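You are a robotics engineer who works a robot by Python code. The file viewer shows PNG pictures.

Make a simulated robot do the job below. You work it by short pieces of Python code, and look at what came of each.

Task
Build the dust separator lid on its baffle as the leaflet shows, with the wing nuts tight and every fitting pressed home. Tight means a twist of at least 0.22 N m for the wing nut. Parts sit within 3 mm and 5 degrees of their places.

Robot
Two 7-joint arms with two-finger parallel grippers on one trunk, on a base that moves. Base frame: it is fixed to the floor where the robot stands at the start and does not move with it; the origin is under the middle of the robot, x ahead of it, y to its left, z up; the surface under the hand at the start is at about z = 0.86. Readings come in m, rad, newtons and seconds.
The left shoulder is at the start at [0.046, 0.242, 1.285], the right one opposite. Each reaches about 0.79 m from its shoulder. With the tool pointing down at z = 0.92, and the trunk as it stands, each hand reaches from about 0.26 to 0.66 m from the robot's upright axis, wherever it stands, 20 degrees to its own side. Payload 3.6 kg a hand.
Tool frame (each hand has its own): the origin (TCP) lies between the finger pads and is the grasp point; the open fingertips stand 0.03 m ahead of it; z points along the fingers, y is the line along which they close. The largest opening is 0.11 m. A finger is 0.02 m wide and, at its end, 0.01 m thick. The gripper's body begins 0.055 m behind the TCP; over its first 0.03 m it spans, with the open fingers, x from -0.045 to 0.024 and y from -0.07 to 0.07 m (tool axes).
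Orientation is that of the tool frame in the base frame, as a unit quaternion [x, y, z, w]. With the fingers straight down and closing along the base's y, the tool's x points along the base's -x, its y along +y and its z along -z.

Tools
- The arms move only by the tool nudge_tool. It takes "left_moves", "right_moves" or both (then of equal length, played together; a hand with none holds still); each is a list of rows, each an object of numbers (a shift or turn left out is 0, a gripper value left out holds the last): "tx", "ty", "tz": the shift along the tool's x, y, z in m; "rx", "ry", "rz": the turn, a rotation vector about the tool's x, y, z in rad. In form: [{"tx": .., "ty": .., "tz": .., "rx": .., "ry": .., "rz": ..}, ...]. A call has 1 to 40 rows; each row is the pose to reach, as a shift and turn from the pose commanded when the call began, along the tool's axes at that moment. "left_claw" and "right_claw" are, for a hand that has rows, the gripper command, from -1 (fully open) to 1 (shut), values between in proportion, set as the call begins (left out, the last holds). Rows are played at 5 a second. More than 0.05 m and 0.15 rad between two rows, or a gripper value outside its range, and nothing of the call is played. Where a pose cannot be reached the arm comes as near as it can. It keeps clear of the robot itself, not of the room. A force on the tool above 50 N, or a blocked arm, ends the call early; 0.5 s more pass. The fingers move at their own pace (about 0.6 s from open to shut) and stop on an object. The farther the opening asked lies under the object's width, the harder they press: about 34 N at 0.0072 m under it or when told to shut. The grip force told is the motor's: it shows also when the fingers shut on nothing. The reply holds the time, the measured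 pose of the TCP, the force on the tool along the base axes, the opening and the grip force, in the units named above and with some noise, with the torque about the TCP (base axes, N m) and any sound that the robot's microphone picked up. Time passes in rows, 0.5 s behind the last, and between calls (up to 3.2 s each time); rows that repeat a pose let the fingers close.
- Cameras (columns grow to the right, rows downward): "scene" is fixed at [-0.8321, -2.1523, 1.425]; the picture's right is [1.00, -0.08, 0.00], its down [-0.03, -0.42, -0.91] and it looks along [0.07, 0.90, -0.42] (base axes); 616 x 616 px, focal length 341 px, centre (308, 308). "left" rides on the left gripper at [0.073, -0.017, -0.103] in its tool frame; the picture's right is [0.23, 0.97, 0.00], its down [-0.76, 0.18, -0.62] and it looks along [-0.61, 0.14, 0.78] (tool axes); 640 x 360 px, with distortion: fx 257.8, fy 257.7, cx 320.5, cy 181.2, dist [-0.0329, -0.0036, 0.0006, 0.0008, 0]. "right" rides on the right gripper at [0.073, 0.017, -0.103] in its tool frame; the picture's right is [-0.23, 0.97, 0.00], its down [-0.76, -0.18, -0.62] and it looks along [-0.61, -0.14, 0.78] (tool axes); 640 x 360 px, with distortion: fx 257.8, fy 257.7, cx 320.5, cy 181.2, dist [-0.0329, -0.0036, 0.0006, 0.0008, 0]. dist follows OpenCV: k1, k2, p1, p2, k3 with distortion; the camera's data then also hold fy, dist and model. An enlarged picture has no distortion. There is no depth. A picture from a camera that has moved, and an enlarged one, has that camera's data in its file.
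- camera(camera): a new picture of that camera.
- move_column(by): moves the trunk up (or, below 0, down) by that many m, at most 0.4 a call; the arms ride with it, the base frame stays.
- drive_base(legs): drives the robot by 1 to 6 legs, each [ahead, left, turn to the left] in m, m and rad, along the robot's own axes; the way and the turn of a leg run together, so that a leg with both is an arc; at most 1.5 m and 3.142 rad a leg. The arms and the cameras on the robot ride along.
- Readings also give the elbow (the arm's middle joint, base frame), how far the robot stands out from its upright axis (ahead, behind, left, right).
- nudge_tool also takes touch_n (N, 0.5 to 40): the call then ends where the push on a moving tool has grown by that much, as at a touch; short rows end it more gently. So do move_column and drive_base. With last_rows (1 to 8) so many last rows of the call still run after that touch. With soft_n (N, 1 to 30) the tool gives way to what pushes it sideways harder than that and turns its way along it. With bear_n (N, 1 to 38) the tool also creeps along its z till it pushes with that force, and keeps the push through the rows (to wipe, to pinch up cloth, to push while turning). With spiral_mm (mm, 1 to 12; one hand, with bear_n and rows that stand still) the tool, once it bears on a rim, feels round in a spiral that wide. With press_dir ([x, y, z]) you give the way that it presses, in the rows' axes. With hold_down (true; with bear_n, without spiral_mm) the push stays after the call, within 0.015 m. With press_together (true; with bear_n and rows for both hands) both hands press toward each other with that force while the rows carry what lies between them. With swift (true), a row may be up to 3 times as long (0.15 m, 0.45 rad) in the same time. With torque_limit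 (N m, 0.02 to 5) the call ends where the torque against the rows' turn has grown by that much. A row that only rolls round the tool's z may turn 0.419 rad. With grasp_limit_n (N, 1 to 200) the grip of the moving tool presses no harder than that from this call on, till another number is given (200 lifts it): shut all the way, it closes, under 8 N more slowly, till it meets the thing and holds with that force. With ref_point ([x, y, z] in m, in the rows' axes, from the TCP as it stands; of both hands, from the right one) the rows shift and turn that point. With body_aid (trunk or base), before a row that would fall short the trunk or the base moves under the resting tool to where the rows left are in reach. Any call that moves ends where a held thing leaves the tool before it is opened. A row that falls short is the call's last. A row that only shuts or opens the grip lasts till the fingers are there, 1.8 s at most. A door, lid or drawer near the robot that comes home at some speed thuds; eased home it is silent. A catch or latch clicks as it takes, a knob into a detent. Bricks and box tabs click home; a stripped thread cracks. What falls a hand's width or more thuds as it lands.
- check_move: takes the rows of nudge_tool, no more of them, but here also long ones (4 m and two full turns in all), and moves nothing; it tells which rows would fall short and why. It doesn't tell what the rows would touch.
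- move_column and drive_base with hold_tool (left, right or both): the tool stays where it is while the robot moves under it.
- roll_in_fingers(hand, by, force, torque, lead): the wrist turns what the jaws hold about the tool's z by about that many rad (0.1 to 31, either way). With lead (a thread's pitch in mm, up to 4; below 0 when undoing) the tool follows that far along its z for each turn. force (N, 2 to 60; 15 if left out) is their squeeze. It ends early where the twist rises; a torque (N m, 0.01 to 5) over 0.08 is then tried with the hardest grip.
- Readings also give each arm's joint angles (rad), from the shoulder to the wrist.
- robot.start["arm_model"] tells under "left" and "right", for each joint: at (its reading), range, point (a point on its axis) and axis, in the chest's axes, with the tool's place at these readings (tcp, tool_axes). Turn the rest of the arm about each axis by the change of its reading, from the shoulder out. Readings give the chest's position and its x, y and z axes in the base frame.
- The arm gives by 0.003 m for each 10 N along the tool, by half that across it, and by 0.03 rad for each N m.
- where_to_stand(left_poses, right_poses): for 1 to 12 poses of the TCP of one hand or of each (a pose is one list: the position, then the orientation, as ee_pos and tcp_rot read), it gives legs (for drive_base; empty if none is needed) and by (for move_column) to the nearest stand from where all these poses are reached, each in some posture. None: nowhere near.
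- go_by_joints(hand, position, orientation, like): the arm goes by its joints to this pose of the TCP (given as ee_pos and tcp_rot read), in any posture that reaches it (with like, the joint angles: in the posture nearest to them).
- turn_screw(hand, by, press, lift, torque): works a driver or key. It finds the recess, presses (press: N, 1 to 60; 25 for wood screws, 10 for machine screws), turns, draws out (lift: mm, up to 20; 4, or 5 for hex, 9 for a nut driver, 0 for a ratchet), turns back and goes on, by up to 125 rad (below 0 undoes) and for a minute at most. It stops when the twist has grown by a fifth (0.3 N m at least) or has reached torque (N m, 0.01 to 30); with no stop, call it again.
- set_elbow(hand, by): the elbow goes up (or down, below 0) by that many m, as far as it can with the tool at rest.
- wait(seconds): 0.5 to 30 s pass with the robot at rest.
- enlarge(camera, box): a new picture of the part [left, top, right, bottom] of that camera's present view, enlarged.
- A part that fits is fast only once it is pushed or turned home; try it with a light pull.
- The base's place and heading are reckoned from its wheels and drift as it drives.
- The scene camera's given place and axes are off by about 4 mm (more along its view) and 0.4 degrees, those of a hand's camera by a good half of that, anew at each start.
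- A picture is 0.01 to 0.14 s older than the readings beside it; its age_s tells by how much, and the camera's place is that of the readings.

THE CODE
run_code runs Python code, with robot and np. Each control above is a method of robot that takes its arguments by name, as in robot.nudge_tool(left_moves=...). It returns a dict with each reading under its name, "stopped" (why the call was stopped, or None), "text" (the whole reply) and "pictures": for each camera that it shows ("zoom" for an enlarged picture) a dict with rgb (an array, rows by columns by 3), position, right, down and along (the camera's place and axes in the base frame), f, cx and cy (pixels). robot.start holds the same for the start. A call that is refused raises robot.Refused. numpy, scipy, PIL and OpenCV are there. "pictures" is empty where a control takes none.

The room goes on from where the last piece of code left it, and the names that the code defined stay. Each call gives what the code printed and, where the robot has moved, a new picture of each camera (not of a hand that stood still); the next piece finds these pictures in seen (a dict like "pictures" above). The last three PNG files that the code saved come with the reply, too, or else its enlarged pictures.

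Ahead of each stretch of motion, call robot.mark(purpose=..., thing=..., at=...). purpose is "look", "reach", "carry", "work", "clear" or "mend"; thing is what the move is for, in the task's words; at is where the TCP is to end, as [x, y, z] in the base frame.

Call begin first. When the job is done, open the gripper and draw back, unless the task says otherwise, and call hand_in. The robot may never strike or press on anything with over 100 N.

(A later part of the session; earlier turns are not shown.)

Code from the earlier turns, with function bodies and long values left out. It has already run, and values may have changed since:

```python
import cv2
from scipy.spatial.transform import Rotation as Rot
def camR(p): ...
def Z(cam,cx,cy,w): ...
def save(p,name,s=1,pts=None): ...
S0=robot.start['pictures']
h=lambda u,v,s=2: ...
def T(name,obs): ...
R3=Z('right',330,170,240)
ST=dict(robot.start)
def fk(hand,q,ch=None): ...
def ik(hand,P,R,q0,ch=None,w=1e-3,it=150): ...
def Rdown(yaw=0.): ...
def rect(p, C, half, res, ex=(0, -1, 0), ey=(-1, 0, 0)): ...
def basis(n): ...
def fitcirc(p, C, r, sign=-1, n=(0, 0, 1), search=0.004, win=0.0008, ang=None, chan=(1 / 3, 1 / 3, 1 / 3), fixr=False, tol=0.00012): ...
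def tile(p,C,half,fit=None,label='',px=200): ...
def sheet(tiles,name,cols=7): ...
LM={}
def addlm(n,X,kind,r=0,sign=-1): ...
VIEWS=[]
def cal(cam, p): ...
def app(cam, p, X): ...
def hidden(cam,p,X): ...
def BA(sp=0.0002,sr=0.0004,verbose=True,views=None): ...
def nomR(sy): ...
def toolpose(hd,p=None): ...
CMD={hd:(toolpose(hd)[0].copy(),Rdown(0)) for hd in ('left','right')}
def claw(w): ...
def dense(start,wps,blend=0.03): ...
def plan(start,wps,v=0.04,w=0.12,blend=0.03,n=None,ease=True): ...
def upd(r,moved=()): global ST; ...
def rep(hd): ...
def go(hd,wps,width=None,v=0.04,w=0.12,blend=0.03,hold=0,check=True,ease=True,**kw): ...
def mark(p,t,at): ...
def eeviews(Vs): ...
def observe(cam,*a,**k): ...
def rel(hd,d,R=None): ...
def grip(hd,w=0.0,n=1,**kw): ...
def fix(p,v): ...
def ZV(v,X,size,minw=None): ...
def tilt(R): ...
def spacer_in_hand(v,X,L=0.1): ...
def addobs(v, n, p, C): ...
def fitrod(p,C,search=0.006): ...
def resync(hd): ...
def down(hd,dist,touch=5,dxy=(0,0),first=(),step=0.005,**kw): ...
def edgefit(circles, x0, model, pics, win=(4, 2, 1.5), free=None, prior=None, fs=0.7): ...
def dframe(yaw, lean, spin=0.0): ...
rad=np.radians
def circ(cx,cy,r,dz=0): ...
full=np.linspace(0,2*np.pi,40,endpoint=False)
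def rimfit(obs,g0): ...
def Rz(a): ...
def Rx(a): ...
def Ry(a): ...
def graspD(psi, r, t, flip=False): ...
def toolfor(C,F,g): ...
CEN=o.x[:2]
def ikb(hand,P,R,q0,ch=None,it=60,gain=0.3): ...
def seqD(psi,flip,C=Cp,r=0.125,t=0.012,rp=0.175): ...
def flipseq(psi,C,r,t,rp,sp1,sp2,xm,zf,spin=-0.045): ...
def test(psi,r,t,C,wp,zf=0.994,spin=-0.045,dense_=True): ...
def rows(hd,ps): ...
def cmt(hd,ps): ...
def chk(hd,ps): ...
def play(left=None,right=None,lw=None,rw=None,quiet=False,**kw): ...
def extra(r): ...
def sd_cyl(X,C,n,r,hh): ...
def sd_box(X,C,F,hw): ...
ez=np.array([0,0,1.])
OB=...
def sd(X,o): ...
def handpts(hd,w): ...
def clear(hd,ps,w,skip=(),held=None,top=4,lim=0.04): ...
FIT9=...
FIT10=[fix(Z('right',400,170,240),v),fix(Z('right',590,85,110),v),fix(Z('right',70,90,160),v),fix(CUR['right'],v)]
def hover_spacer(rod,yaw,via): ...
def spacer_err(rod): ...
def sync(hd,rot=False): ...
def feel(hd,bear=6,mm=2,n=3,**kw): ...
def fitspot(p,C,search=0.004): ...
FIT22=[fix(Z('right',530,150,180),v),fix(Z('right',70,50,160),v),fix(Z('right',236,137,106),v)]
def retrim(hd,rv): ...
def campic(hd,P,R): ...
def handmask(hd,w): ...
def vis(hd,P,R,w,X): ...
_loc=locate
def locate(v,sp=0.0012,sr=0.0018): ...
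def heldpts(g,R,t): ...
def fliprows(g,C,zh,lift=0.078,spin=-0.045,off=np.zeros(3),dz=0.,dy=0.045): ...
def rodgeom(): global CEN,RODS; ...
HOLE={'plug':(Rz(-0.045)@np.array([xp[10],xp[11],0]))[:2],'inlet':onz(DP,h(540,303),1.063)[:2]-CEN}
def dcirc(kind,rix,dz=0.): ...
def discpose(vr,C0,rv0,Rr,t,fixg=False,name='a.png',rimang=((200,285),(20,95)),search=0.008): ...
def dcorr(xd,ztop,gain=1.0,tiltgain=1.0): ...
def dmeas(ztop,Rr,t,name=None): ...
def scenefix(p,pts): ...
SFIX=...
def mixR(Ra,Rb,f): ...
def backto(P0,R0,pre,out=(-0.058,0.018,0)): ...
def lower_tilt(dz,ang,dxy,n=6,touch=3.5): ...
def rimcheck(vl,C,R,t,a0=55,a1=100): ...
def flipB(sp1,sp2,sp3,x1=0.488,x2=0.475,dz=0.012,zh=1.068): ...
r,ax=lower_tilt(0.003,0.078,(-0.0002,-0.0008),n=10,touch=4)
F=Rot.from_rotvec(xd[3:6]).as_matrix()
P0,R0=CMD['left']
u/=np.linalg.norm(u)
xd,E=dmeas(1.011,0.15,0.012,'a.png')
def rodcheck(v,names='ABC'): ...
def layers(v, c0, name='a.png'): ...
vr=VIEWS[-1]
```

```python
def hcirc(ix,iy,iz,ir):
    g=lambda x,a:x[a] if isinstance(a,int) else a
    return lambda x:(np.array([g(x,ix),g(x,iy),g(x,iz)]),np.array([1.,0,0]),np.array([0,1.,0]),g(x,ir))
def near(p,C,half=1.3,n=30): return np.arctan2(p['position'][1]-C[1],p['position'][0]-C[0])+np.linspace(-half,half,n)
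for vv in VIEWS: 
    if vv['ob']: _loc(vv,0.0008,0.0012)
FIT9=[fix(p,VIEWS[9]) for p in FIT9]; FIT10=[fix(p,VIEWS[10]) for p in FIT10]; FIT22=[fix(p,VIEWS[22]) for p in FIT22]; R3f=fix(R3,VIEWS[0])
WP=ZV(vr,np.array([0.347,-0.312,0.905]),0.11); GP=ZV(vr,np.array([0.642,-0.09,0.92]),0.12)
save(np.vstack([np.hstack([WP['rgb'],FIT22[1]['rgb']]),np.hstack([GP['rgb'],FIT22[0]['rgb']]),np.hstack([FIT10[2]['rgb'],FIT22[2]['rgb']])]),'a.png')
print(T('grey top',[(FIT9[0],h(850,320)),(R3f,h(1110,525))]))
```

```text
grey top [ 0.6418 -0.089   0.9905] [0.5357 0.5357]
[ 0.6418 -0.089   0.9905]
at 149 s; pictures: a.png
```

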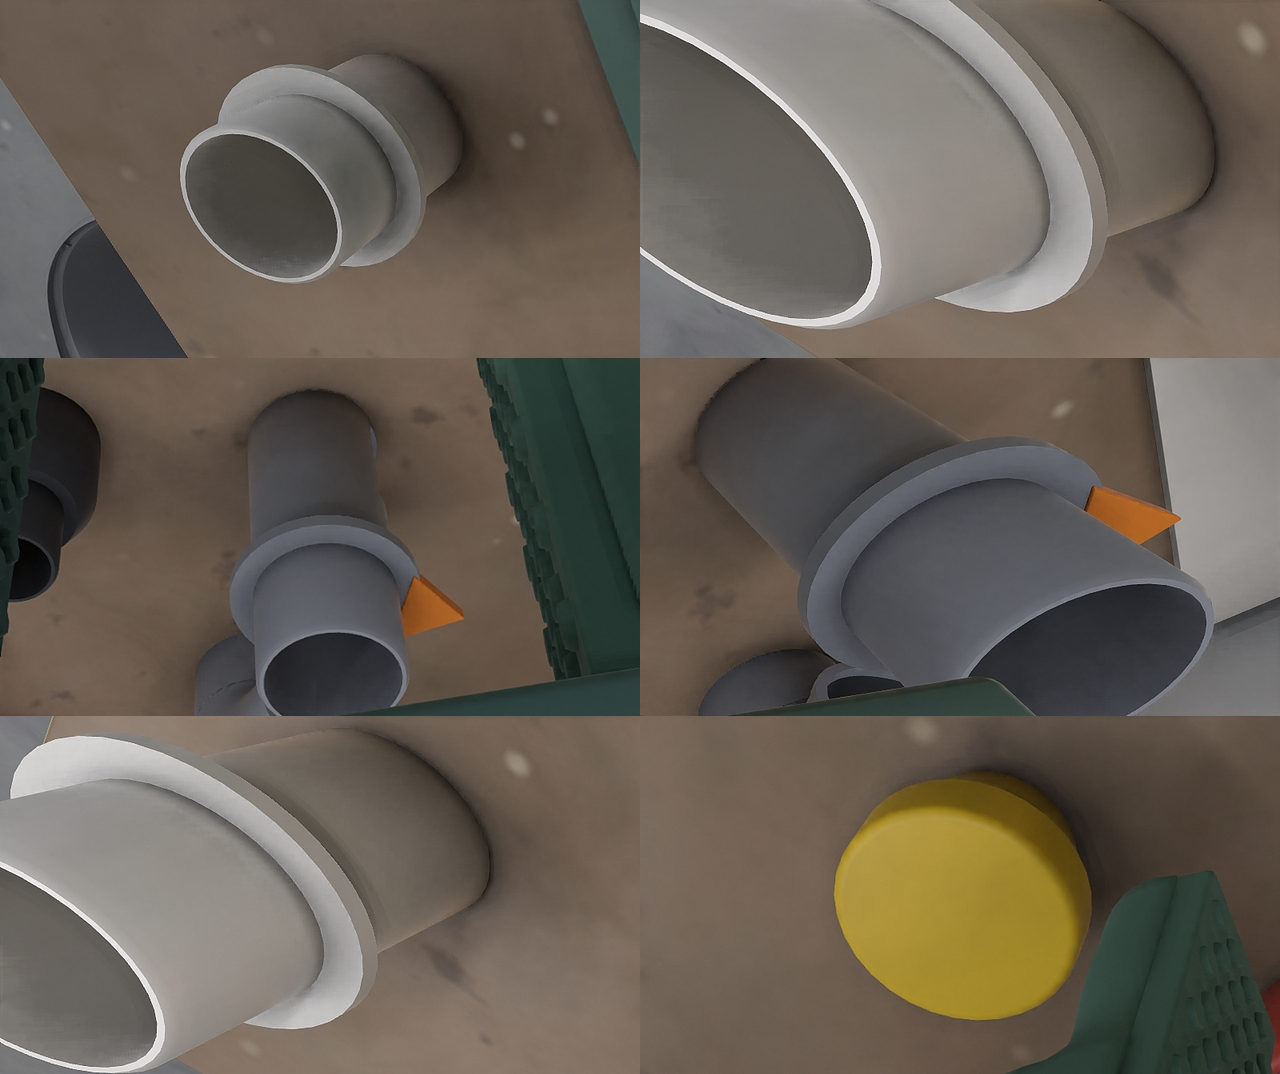

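```python
def side(p,xy,z0=0.85,z1=1.0,hw=0.05,res=0.00025):
    d=np.array(xy)-p['position'][:2]; d/=np.linalg.norm(d); ex=np.array([d[1],-d[0],0])
    im=np.ascontiguousarray(rect(p,np.r_[xy,(z0+z1)/2],(hw,(z1-z0)/2),res,ex=ex,ey=(0,0,-1)))
    for z in np.arange(np.ceil(z0*100)/100,z1,0.01):
        v=int(round((z1-z)/res)); cv2.line(im,(0,v),(10,v),(255,255,0),1); cv2.putText(im,'%d'%round(z*1000),(12,v+4),0,0.35,(255,255,0))
    for r in (-0.025,0,0.025):
        u=int(round((r+hw)/res))
        for v in range(0,im.shape[0],12): im[v:v+2,u]=(255,0,255)
    return im
wt=T('white top',[(WP,(261,205)),(fix(S0['right'],VIEWS[0]),(256,51))])
x,ov=edgefit([(hcirc(0,1,2,3),full,[0,1]),(hcirc(0,1,0.861,4),near(WP,wt,1.2),[0]),(hcirc(0,1,0.861,4),near(FIT10[2],wt,1.2),[2]),(hcirc(0,1,5,6),near(WP,wt,1.3)+np.pi*0.5,[0])],np.r_[wt,0.0222,0.025,0.915,0.032],None,[WP,FIT22[1],FIT10[2]],win=(7,3,2)); print('white',x); WH=x
gt=np.array([0.6418,-0.089,0.9905])
x,ov2=edgefit([(hcirc(0,1,2,3),full,[0,1,2]),(hcirc(0,1,0.861,4),near(GP,gt,1.2),[1]),(hcirc(0,1,0.861,4),near(R3f,gt,1.2),[2])],np.r_[gt,0.0222,0.025],None,[FIT9[0],GP,R3f],win=(5,3,2)); print('grey',x); GR=x
SF=fix(Z('scene',505,240,70),dict(cp=SFIX['position'],cR=camR(SFIX).T))
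save(np.hstack([side(WP,WH[:2]),side(GP,GR[:2]),side(FIT9[0],GR[:2])]),'a.png')
save(np.hstack([side(SF,WH[:2]),side(SF,GR[:2]),side(SF,(0.62,-0.198)),]),'b.png')
```

```text
white top [ 0.3357 -0.2934  0.9743] [0.8418 0.8418]
n 73 inl 0.75 med 0.51
white [ 0.3365 -0.2925  0.9766  0.0225  0.0242  0.9145  0.0343]
n 167 inl 0.93 med 0.23
grey [ 0.6417 -0.0893  0.9911  0.0224  0.024 ]
at 149 s; pictures: a.png, b.png
```

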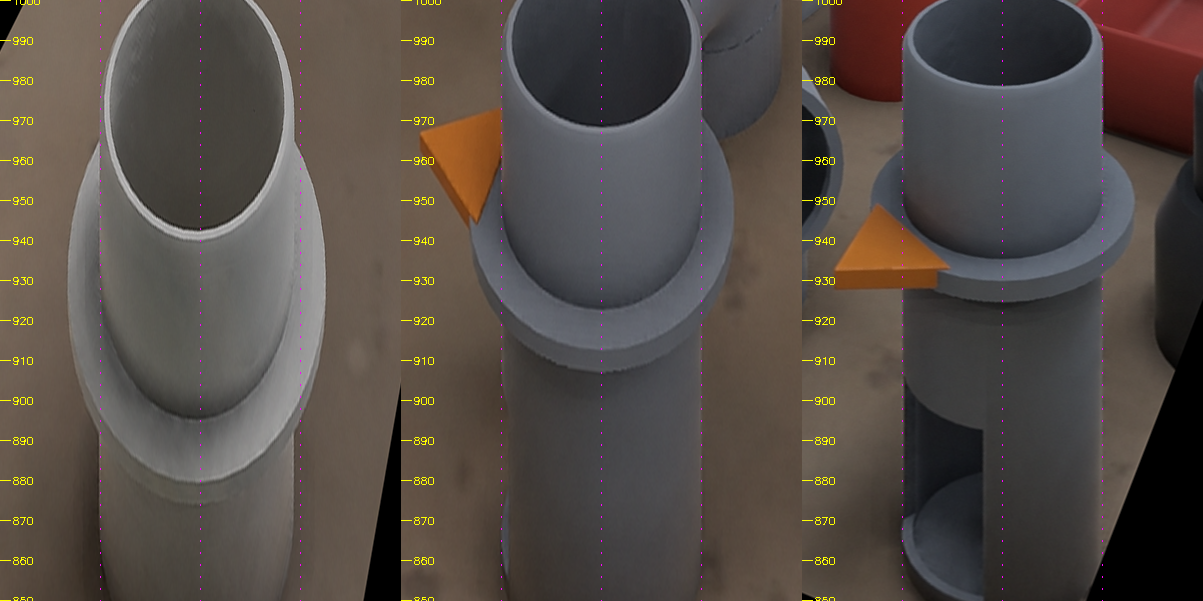

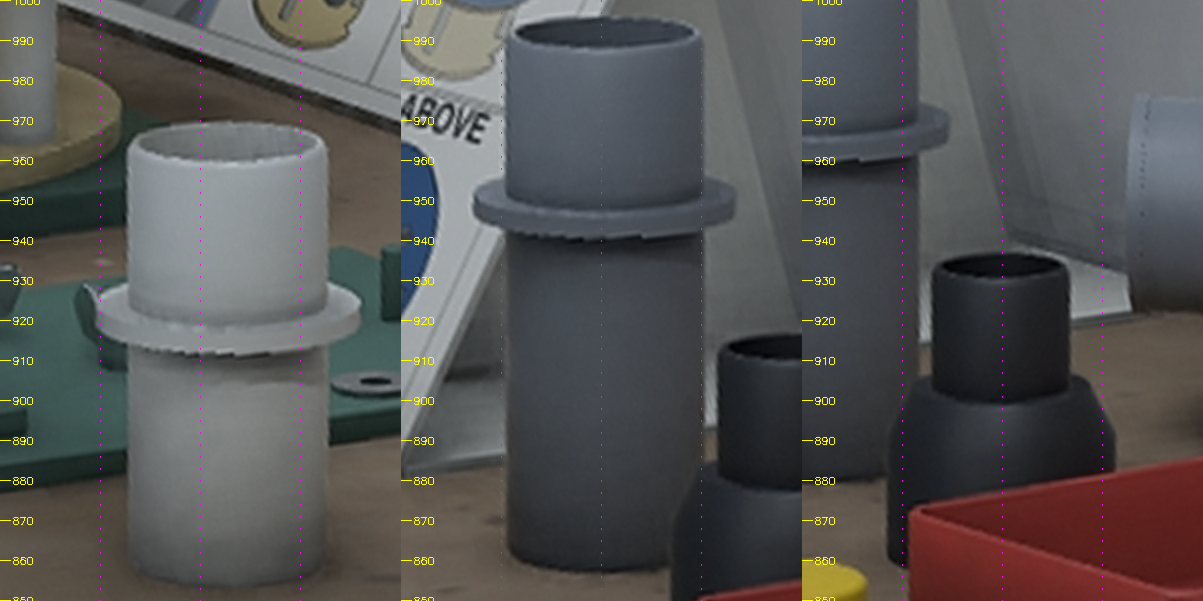

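```python
OB['blue']=('c',np.r_[CEN+[-0.0013,0.0016],1.005],ez,0.15,0.006); OB['cork']=('c',np.r_[CEN+[-0.0013,0.0016],0.9965],ez,0.15,0.0025)
def side_pose(psi,r,z,tl=0.):
    P,R=graspD(rad(psi),r,0,True); a=np.cross(ez,R[:,2]); return np.r_[CEN+P[:2],z],Rot.from_rotvec(a*tl).as_matrix()@R
w=[side_pose(115,0.194,1.018,0.06),side_pose(128,0.194,1.0),side_pose(128,0.187,1.0)]
ps=plan(CMD['left'],w,v=0.02,w=0.07,blend=0.015); clear('left',ps,0.0,top=5)
if chk('left',ps):
    mark('work','blue lid disc and cork disc',side_pose(128,0.179,1.0)[0])
    play(left=ps,lw=0.0)
    P0,R0=CMD['left']
    r=play(left=[(P0+R0[:,2]*0.001*k,R0) for k in range(1,9)],touch_n=3,quiet=True)
    if r['stopped']: sync('left')
    rep('left'); print('r',np.linalg.norm(CMD['left'][0][:2]-CEN))
    vr=locate(observe('right',name=None,skip=('A','B','C','P3'))); rc=rodcheck(vr); layers(vr,[(-1.2,1.5),(-1.2,1.5),(0,0)])
```

```text
clearance [('blue', 'finger', 5, 8), ('cork', 'finger', 5, 8), ('ply', 'finger', 20, 8), ('rack', 'body', 22, 3)]
left pos [0.3446 0.3013 1.    ] err mm [-0.9 -0.4 -0. ] mrad [-2.4  2.9 -1.7] | ee-cam [-0.4 -1.9 -0.7] | F [-0.3, 0.0, -0.5] M [-0.02, -0.01, -0.01] w 0.0 g 26.2 q [ 0.34  1.43 -1.25  1.88  0.41  1.   -1.64]
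>> ["stopped in row 8 (left hand): the force on the tool changed by as much as was asked; the commanded pose now lies on the row's line, as far along as the tool got"]
left pos [0.3504 0.2968 0.9995] err mm [-0.   0.4  0.5] mrad [-1.8  2.3 -2.9] | ee-cam [ 0.  -0.7 -0.9] | F [-0.9, 0.0, 0.0] M [-0.03, 0.03, 0.01] w 0.0 g 26.1 q [ 0.35  1.41 -1.25  1.87  0.42  0.98 -1.63]
r 0.17987388482701375
view 48 right ['W1', 'W2', 'W3', 'N1', 'N2', 'N3', 'P1', 'P2', 'P5', 'P6', 'P7', 'P8']
A [-0.29  0.45  0.  ] 0.96
B [-0.41  0.59  0.  ] 1.0
C [-0.36  0.63  0.  ] 0.97
c blue top [-0.35  0.52] 1.0
c cork bottom [-0.32  0.57] 0.98
c ply bottom [ 0.42 -0.52] 0.86
inlet blue top [-0.34  0.44] 0.98
inlet cork bottom [-0.27  0.47] 1.0
inlet ply bottom [ 0.44 -0.62] 1.0
at 154 s; pictures: scene, left, r.png, a.png
```

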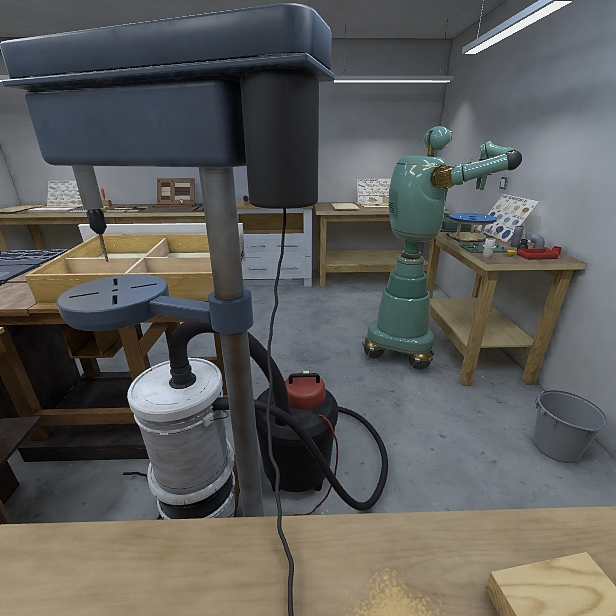

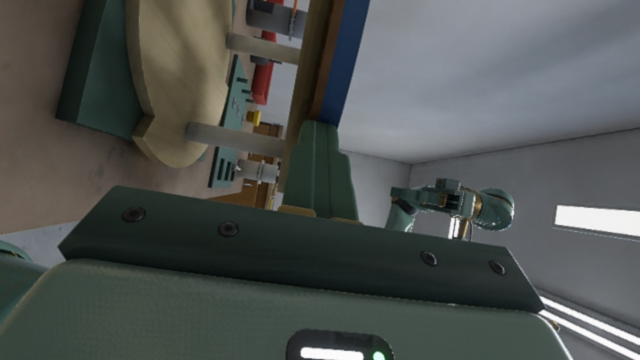

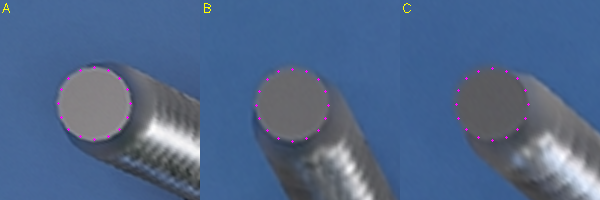

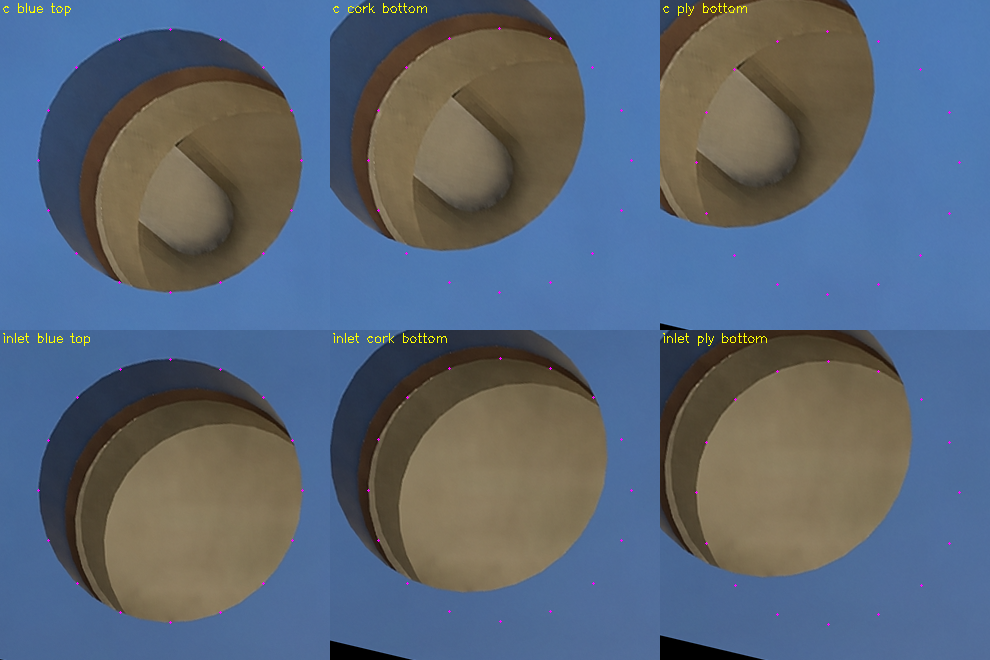

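```python
P0,R0=CMD['left']
r=play(left=[(P0+R0[:,2]*0.00055*k,R0) for k in range(1,5)],touch_n=7,quiet=True)
if r['stopped']: sync('left')
rep('left'); print('r',np.linalg.norm(CMD['left'][0][:2]-CEN))
vr=locate(observe('right',name=None,skip=('A','B','C','P3'))); rc=rodcheck(vr); ly=layers(vr,[(0.2,-0.3),(0.2,-0.3),(0.45,-0.6)])
```

```text
left pos [0.3502 0.2947 1.0001] err mm [-1.5 -0.   1.1] mrad [-1.3  4.1 -0.2] | ee-cam [ 0.7 -0.4  0.2] | F [-2.0, 3.9, -0.6] M [0.05, 0.04, 0.06] w 0.0 g 26.4 q [ 0.35  1.41 -1.24  1.88  0.42  0.97 -1.63]
r 0.17767389844035428
view 49 right ['W1', 'W2', 'W3', 'N1', 'N2', 'N3', 'P1', 'P2', 'P5', 'P6', 'P7', 'P8']
A [-0.27  0.52  0.  ] 1.0
B [-0.22  0.68  0.  ] 1.0
C [-0.34  0.65  0.  ] 0.97
c blue top [ 0.47 -0.43] 1.0
c cork bottom [ 0.55 -0.38] 0.98
c ply bottom [ 0.55 -0.51] 0.88
inlet blue top [ 0.64 -0.59] 1.0
inlet cork bottom [ 0.78 -0.55] 0.98
inlet ply bottom [ 0.6  -0.62] 1.0
at 155 s; pictures: scene, r.png, a.png
```

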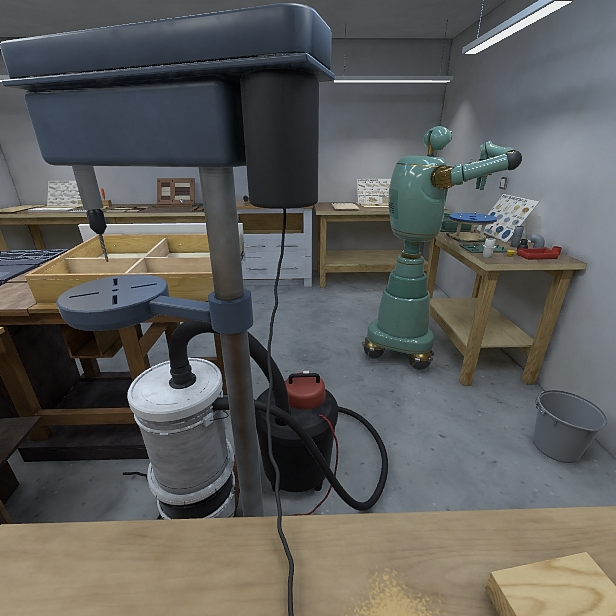

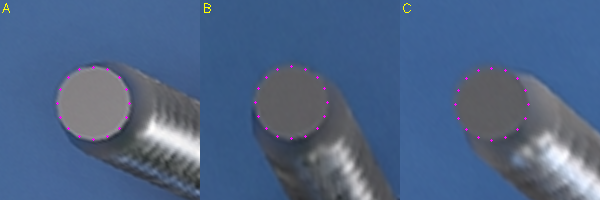

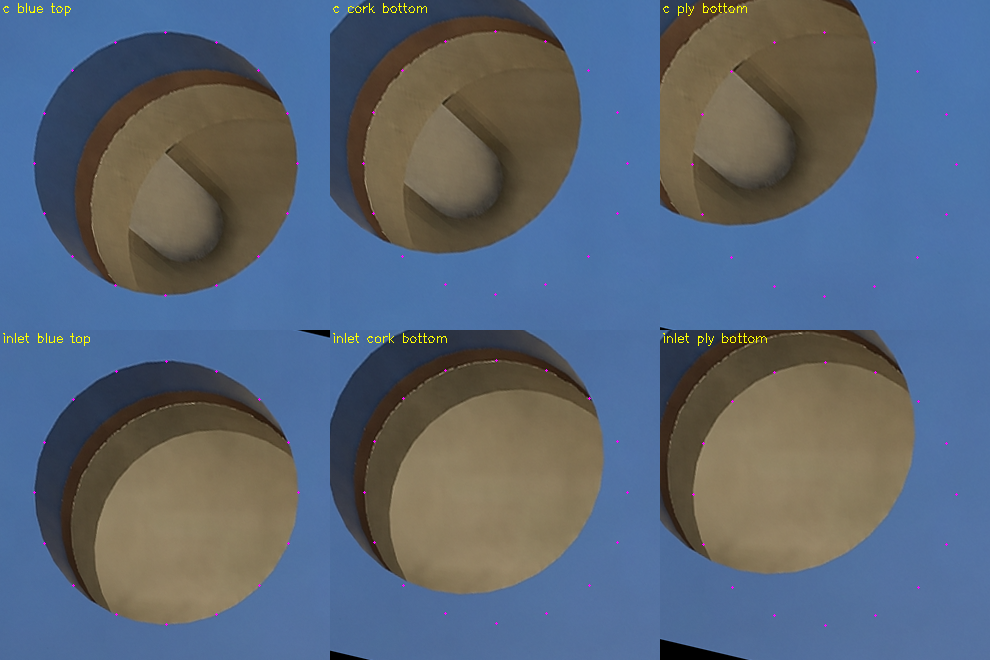

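```python
def setrods(rc):
    # rods have moved: start fresh landmarks for them
    for n,X in rc.items():
        LM[n]['X']=np.array(X)
        for vv in VIEWS: vv['ob'].pop(n,None)
    rodgeom()
CEN0=CEN.copy(); LID=ly['c','blue top'][:2].copy()
setrods(rc)
for n in 'ABC': OB['rod'+n]=('c',np.r_[LM[n]['X'][:2],0.956],ez,0.0045,0.075)
OB['blue']=('c',np.r_[LID,1.0025],ez,0.15,0.0085); OB.pop('cork')
P0,R0=CMD['left']; PARKL=(np.array([0.45,0.33,1.15]),Rdown(rad(165)))
w=[(P0-R0[:,2]*0.025,R0),(P0-R0[:,2]*0.03+[0.02,0,0.09],mixR(R0,PARKL[1],0.3)),PARKL]
ps=plan(CMD['left'],w,v=0.035,w=0.12,blend=0.02); clear('left',ps[2:],0.034); print(len(ps))
q=ST['left_joint angles']
for s in ps: q,e1,e2=ik('left',*s,q)
print(q.round(2),fk('left',q)[2][3])
W1=LM['W1']['X']
print(cmt('left',ps+[((0.46,0.15,1.13),Rdown(rad(110))),(np.r_[W1[:2],1.1],Rdown(rad(70))),(np.r_[W1[:2],0.899],Rdown(rad(70)))]))
if chk('left',ps):
    mark('clear','blue lid disc',PARKL[0]); play(left=ps[:3],quiet=True); play(left=ps[3:],lw=0.034); print(ST['left_elbow'])
    W=LM['W2']['X']; tgt=np.r_[W[:2],0.869+0.03+0.015]
    w=[(tgt+[-0.02,0,0.12],Rdown(-0.15)),(tgt,Rdown(-0.2))]
    ps=plan(CMD['right'],w,blend=0.08); ps+=[ps[-1]]; clear('right',ps,0.034)
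    mark('reach','washer',tgt-[0,0,0.015]); play(right=ps,rw=0.034)
    v=locate(observe('right',name='a.png')); print(v['tP'],tilt(v['tR']),(W-v['tP'])*1000)
```

```text
clearance [('blue', 'finger', 24, 0), ('ply', 'finger', 38, 0)]
18
[-0.53  2.54  0.26  1.81 -1.13  1.12 -0.13] [0.2167 0.4142 1.4891]
every row is in reach
left pos [0.4496 0.3303 1.1495] err mm [-0.4  0.3 -0.5] mrad [-2.3 -4.3  3.8] | ee-cam [ 1.2 -2.6  0.4] | F [-0.6, -1.0, -0.5] M [-0.03, -0.01, -0.02] w 0.0342 g 0.1 q [-0.56  2.47  0.34  1.81 -1.24  1.19 -0.09]
[0.2147, 0.4301, 1.4756]
clearance [('bench', 'finger', 23, 10)]
right pos [ 0.4548 -0.1339  0.9103] err mm [-2.5 -1.8 -3.7] mrad [-1.   2.9 -4.2] | ee-cam [ 0.1  1.  -0.5] | F [-0.4, -0.8, -0.2] M [-0.02, -0.03, 0.02] w 0.0334 g 0.1 q [ 1.32  0.51 -1.73  1.58 -2.3   1.51 -2.24]
view 50 right ['W1', 'W2', 'W3', 'P2', 'P5', 'P6', 'P8']
[ 0.4551 -0.1334  0.9104] [-0.8  2.8] [  2.2322   1.3009 -39.4217]
at 162 s; pictures: scene, right, left, a.png
```

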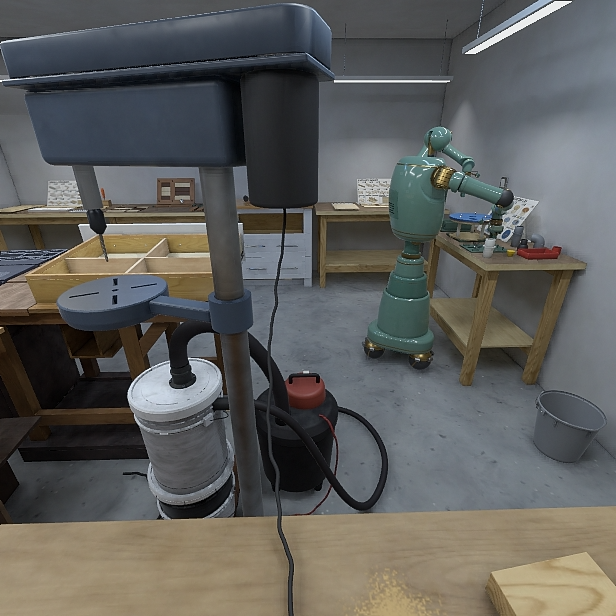

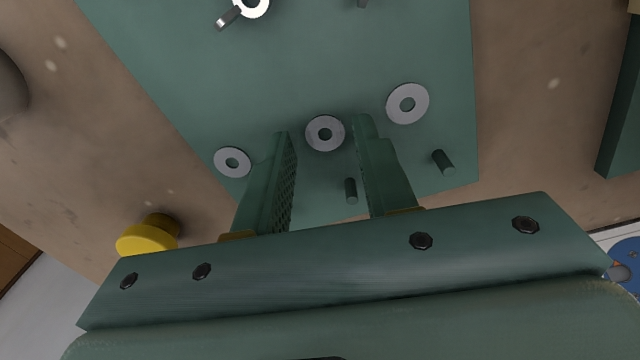

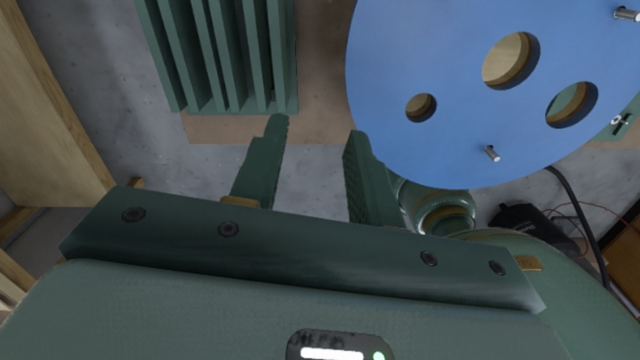

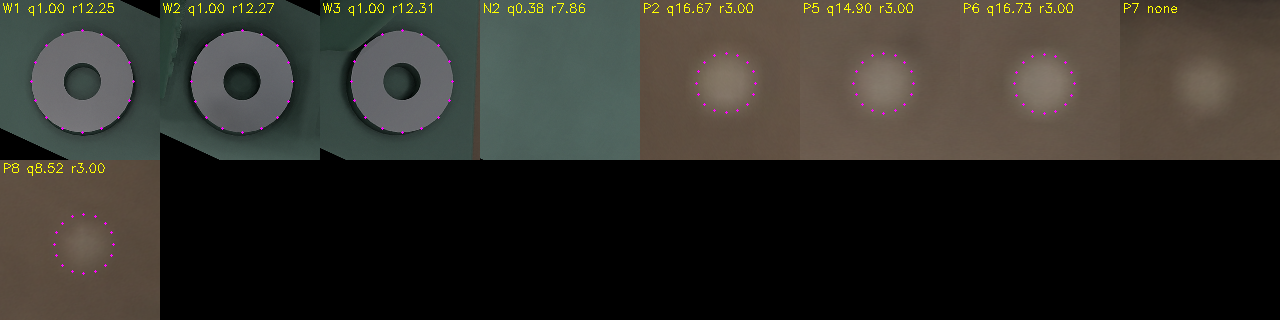

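```python
r=down('right',0.018,touch=2.5,dxy=(0.0015,0.0009),first=(0.005,0.009,0.011),step=0.001)
v=locate(observe('right',name=None)); print(v['tP'],tilt(v['tR']),(LM['W2']['X']-v['tP'])*1000)
save(ZV(v,LM['W2']['X'],0.04),'a.png',1.5)
```

```text
>> ["stopped in row 9 (right hand): the force on the tool changed by as much as was asked; the commanded pose now lies on the row's line, as far along as the tool got"]
right pos [ 0.4571 -0.1322  0.8979] err mm [-1.8 -1.   0.5] mrad [ 0.9  2.2 -2.4] | ee-cam [-0.3 -0.4 -0.9] | F [-0.9, -0.2, 1.6] M [0.02, 0.02, 0.03] w 0.0334 g 0.2 q [ 1.28  0.49 -1.71  1.54 -2.33  1.5  -2.26]
view 51 right ['W1', 'W2', 'W3', 'P2', 'P5', 'P6', 'P8']
[ 0.4572 -0.1322  0.8981] [0.8 2.2] [  0.1785   0.0713 -27.088 ]
at 164 s; pictures: scene, right, a.png
```

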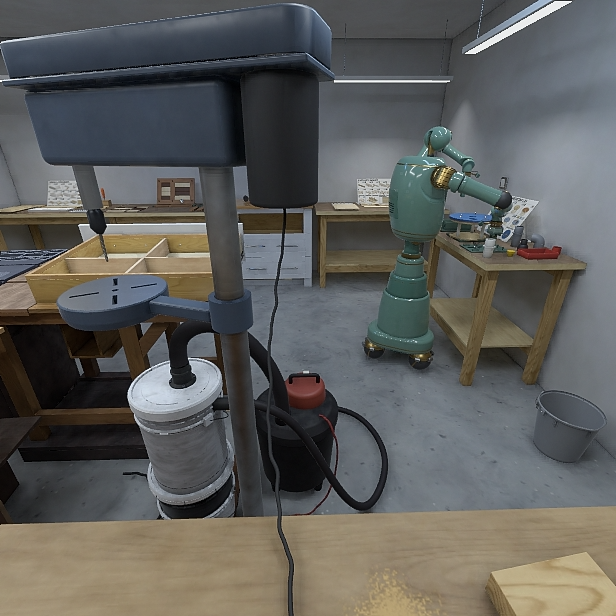

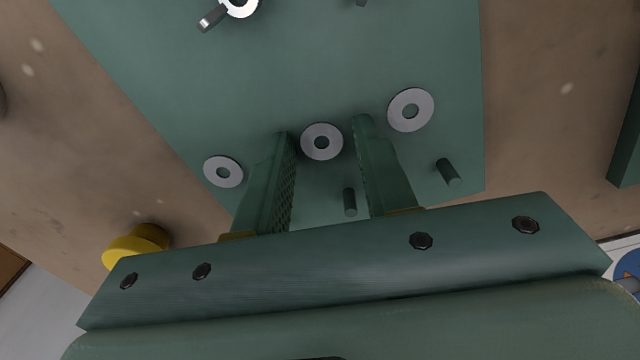

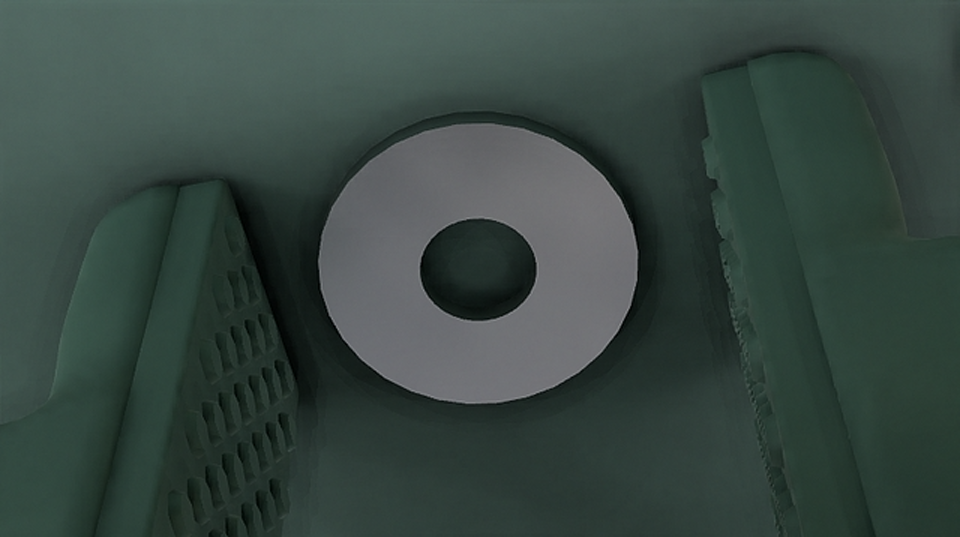

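```python
grip('right',0.0,n=2,grasp_limit_n=8)
WZ=LM['W2']['X'].copy(); LM['W2']['on']=False
mark('carry','washer',np.r_[LM['B']['X'][:2],1.042])
if 0.02<ST['right_width']<0.026:
    go('right',[rel('right',(0,0,0.02))],v=0.008)
def ringfit(v,C0,ro,ri,name='a.png',win=(10,4,2),size=0.035,ango=None,prior_t=0.1):
    p=ZV(v,C0,size)
    def cf(r):
        def f(x):
            F=Rot.from_rotvec([x[3],x[4],0]).as_matrix(); return x[:3],F[:,0],F[:,1],(r if not isinstance(r,int) else x[r])
        return f
    f0=fitcirc(p,C0,ro,0,search=0.003); C1=f0['C'] if f0 else C0
    x,ov=edgefit([(cf(ro),full if ango is None else ango,[0]),(cf(5),full,[0])],np.r_[C1,0,0,ri],None,[p],win=win,prior=np.array([0.01,0.01,0.003,prior_t,prior_t,0.0005]))
    if name: save(p,name,1.5,ov[0])
    t=v['tR'].T@(x[:3]-v['tP']); print('ring in tool mm',(t*1000).round(2),'tilt mrad',(x[3:5]*1000).round(0),'ri',round(x[5]*1000,2)); return x,t
v=locate(observe('right',name=None))
xw,hw_=ringfit(v,v['tP']+v['tR']@np.array([0,0,0.0272]),0.012,0.0043)
```

```text
right pos [ 0.4571 -0.132   0.8979] err mm [-1.8 -0.8  0.5] mrad [ 1.1  2.1 -2.4] | ee-cam [-0.2 -0.3 -0.9] | F [0.1, -0.5, 0.6] M [-0.01, 0.0, 0.0] w 0.022 g 9.2 q [ 1.28  0.49 -1.71  1.54 -2.33  1.5  -2.25]
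right pos [ 0.4572 -0.1312  0.9174] err mm [-1.6 -0.  -0.1] mrad [ 1.2  2.4 -2.9] | ee-cam [-0.5 -0.6  0.5] | F [0.9, 0.6, -1.4] M [0.02, 0.02, -0.01] w 0.022 g 9.2 q [ 1.32  0.51 -1.71  1.58 -2.31  1.53 -2.26]
view 52 right ['W1', 'W3', 'P2', 'P5', 'P6', 'P8']
n 67 inl 0.84 med 0.38
ring in tool mm [ 1.61  1.23 27.36] tilt mrad [-31. -70.] ri 3.75
at 167 s; pictures: scene, right, a.png
```

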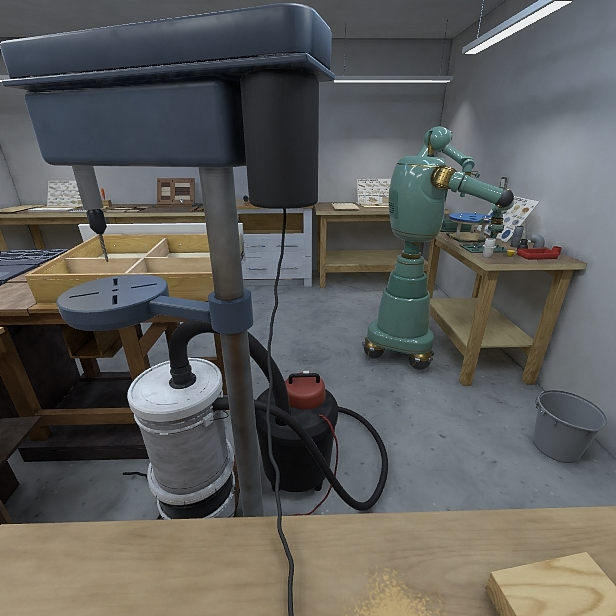

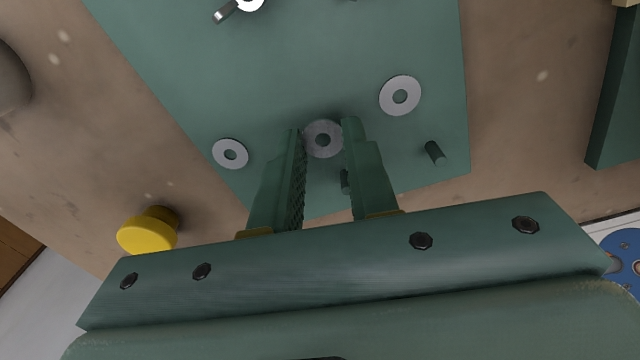

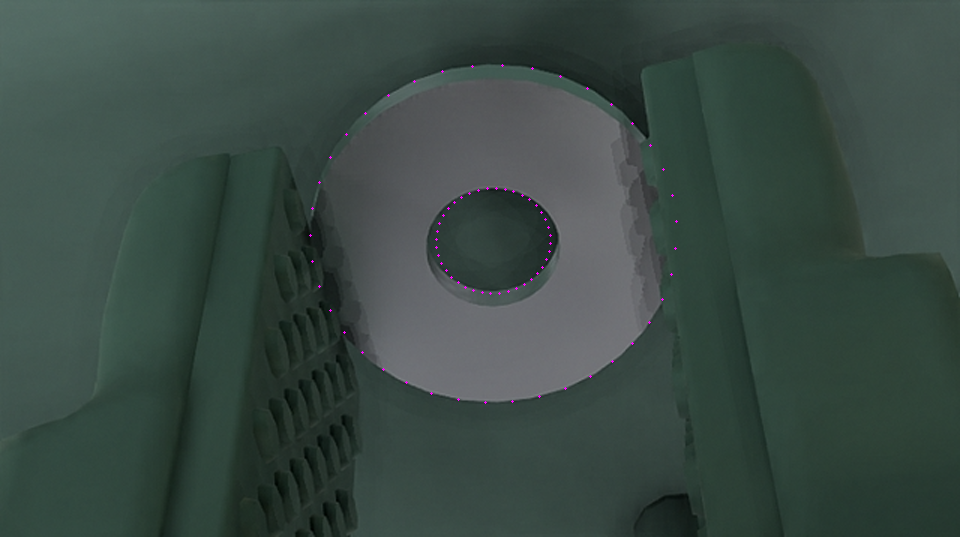

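```python
def washerfit(v,C0,name='a.png',win=(12,5,2),inner=True):
    p=ZV(v,C0,0.035); a0=np.arctan2(*(v['cp']-C0)[[1,0]])
    ax_=np.arctan2(v['tR'][1,0],v['tR'][0,0])
    def cf(r,dz):
        def f(x):
            F=Rot.from_rotvec([x[3],x[4],0]).as_matrix(); return x[:3]-F[:,2]*dz,F[:,0],F[:,1],(r if not isinstance(r,int) else x[r])
        return f
    s1=np.linspace(-0.95,0.95,30); s2=np.linspace(-1.1,1.1,24)
    cs=[(cf(0.012,0),ax_+np.pi+s1,[0]),(cf(0.012,0.002),ax_+s1,[0])]
    if inner: cs+=[(cf(5,0),a0+s2,[0]),(cf(5,0.002),a0+np.pi+s2,[0])]
    x,ov=edgefit(cs,np.r_[C0,0,0,0.0043],None,[p],win=win,prior=np.array([0.01,0.01,0.001,0.05,0.05,0.0003]))
    if name: save(p,name,1.5,ov[0])
    t=v['tR'].T@(x[:3]-v['tP']); print('washer top in tool mm',(t*1000).round(2),'tilt mrad',(x[3:5]*1000).round(0),'ri',round(x[5]*1000,2)); return x,t
xw,hw_=washerfit(v,v['tP']+v['tR']@np.array([0.0008,0.0012,0.027]))
def carry_to(hd,rod,hloc,yaw,gap,via=None,zc=1.095,width=0.022,v=0.04):
    X=LM[rod]['X']; R=Rdown(yaw); tg=X+[0,0,gap]-R@hloc; P0,R0=CMD[hd]
    w=[(np.r_[P0[:2],zc-0.02],mixR(R0,R,0.15)),(np.r_[(P0[:2]+tg[:2])/2 if via is None else via,zc+0.008],mixR(R0,R,0.6)),(np.r_[tg[:2],zc],R),(tg,R)]
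    ps=plan(CMD[hd],w,blend=0.05,v=v); ps+=[ps[-1]]*2; clear(hd,ps,width,skip=('bench',))
    if not chk(hd,ps): raise RuntimeError('reach')
    play(**{hd:ps})
def rod_err(hd,rod,hloc,name='b.png'):
    v=locate(observe(hd,name=None,skip=(rod,)))
    X=LM[rod]['X']; p=ZV(v,X,0.035); f=fitrod(p,X,0.003); c=v['tP']+v['tR']@hloc
    save(tile(p,X,0.016,f,'',500),name)
    print('rod seen-known',None if not f else ((f['C']-X)*1000).round(2),None if not f else round(f['q'],2),'known-held',((X-c)*1000).round(2),'tilt',tilt(v['tR']))
    return v,(X-c),f
carry_to('right','B',hw_+[0,0,0.002],-0.2,0.005)
v,e,f=rod_err('right','B',hw_+[0,0,0.002])
```

```text
n 114 inl 1.0 med 0.02
washer top in tool mm [ 1.01  1.13 27.45] tilt mrad [-1.  3.] ri 4.4
clearance [('rodB', 'finger', 7, 11), ('blue', 'finger', 25, 11)]
right pos [0.5029 0.0729 1.068 ] err mm [-0.9  0.7  2.4] mrad [ 0.1  1.7 -3.3] | ee-cam [-0.3  0.8 -1.2] | F [0.2, -1.0, -0.2] M [0.0, 0.02, 0.0] w 0.022 g 9.0 q [ 1.63 -0.13 -1.66  0.99 -2.09  1.8  -2.38]
view 53 right ['W3', 'N1', 'N3', 'C', 'P5', 'P6', 'P7', 'P8']
rod seen-known None None known-held [ 0.76 -0.47 -6.77] tilt [0.1 2.6]
at 170 s; pictures: scene, right, a.png, b.png
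```

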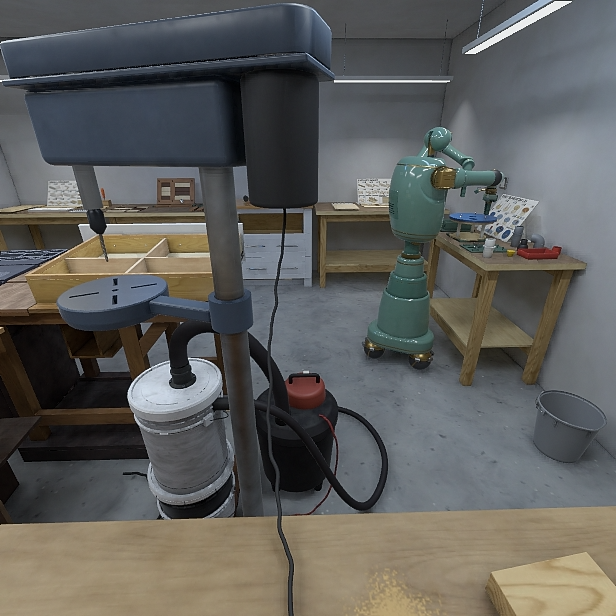

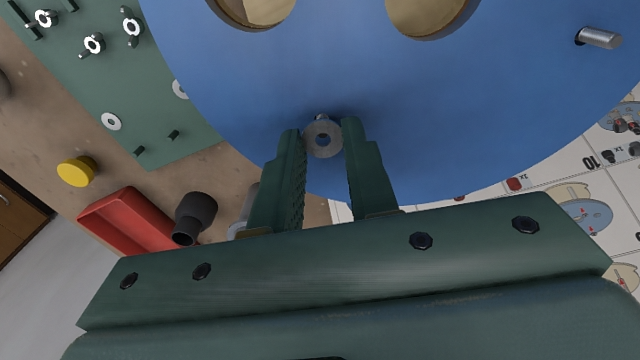

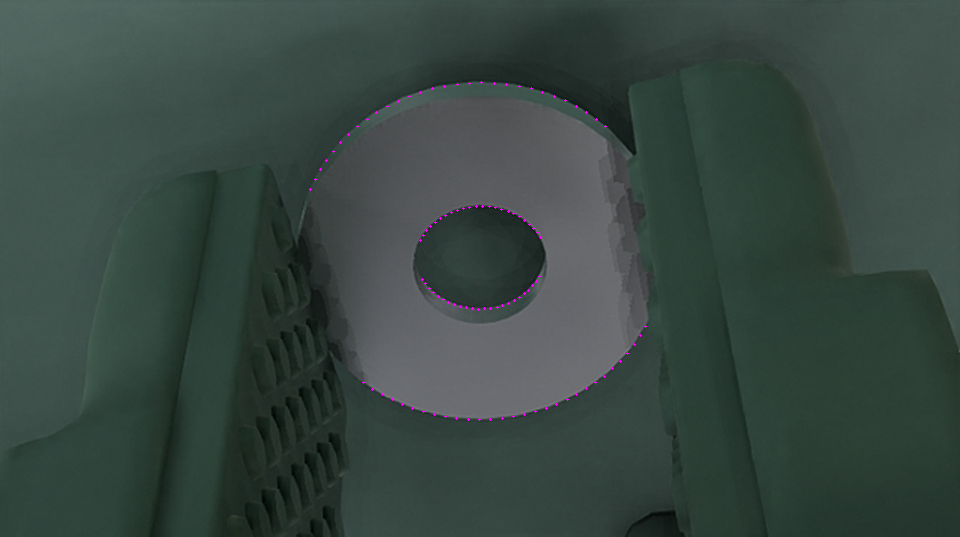

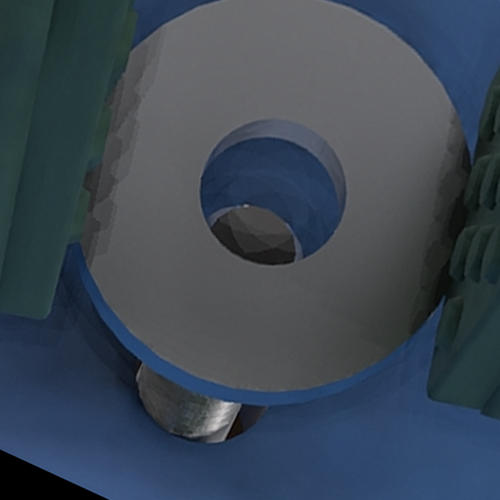

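```python
r=down('right',0.031,touch=3,dxy=(0.0005,-0.0003),first=(0.002,0.004,0.0055,0.007,0.0085,0.010),step=0.002)
v=locate(observe('right',name=None,skip=('B',))); print(v['tP'],(LM['B']['X']-(v['tP']+v['tR']@(hw_+[0,0,0.002])))*1000)
save(ZV(v,v['tP']+v['tR']@hw_,0.04),'a.png',1.5)
```

```text
>> ["stopped in row 6 (right hand): the force on the tool changed by as much as was asked; the commanded pose now lies on the row's line, as far along as the tool got"]
right pos [0.5045 0.072  1.059 ] err mm [ 0.2  0.1 -0.1] mrad [ 1.   1.9 -3.4] | ee-cam [-0.6 -0.2  0.3] | F [-0.5, 1.2, -0.6] M [-0.01, -0.02, 0.01] w 0.022 g 9.2 q [ 1.59 -0.13 -1.64  0.99 -2.14  1.8  -2.39]
view 54 right ['W3', 'N1', 'N3', 'C', 'P5', 'P6', 'P7', 'P8']
[0.5039 0.071  1.0592] [0.0159 1.2181 1.35  ]
at 171 s; pictures: scene, right, a.png
```

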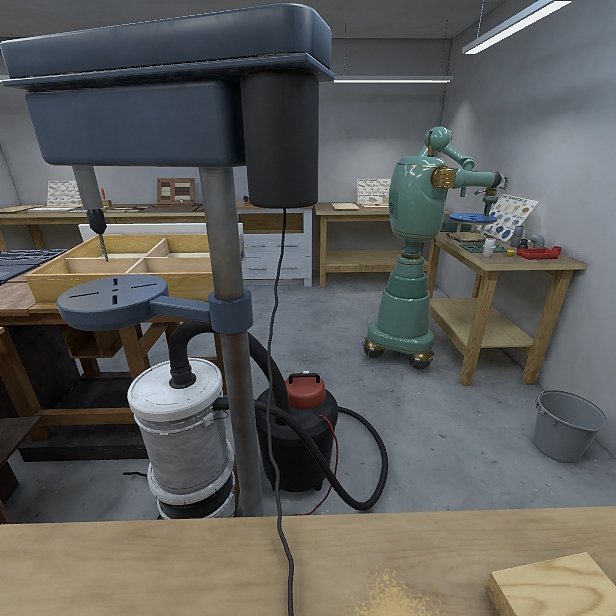

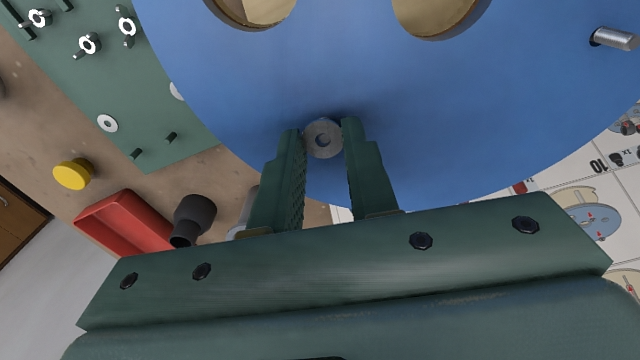

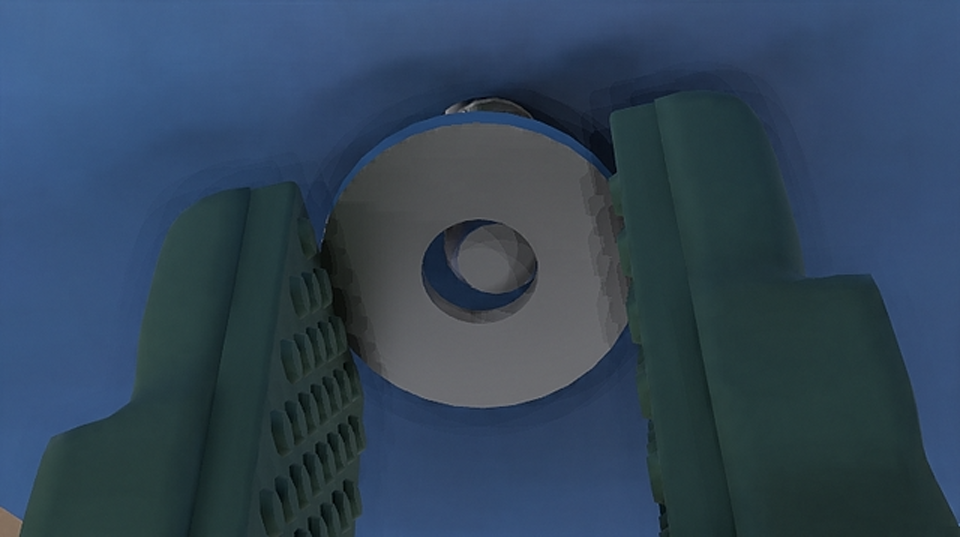

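```python
r=down('right',0.022,touch=4,dxy=(0.0,0.0009),first=(0.0,0.001,0.003),step=0.002)
v=locate(observe('right',name=None,skip=('B',))); print(v['tP'],(LM['B']['X']-(v['tP']+v['tR']@(hw_+[0,0,0.002])))*1000)
save(ZV(v,v['tP']+v['tR']@hw_,0.04),'a.png',1.5)
```

```text
>> ["stopped in row 13 (right hand): the force on the tool changed by as much as was asked; the commanded pose now lies on the row's line, as far along as the tool got"]
right pos [0.5047 0.0723 1.0401] err mm [ 0.4 -0.5  0.5] mrad [ 0.4  2.6 -3.9] | ee-cam [ 0.9 -0.  -0.9] | F [-1.2, 0.1, 2.1] M [0.0, -0.01, 0.01] w 0.022 g 9.8 q [ 1.56 -0.14 -1.65  0.96 -2.15  1.77 -2.38]
view 55 right ['W3', 'N3', 'P8']
[0.5049 0.0721 1.04  ] [-1.0835  0.1053 20.6031]
at 175 s; pictures: scene, right, a.png
```

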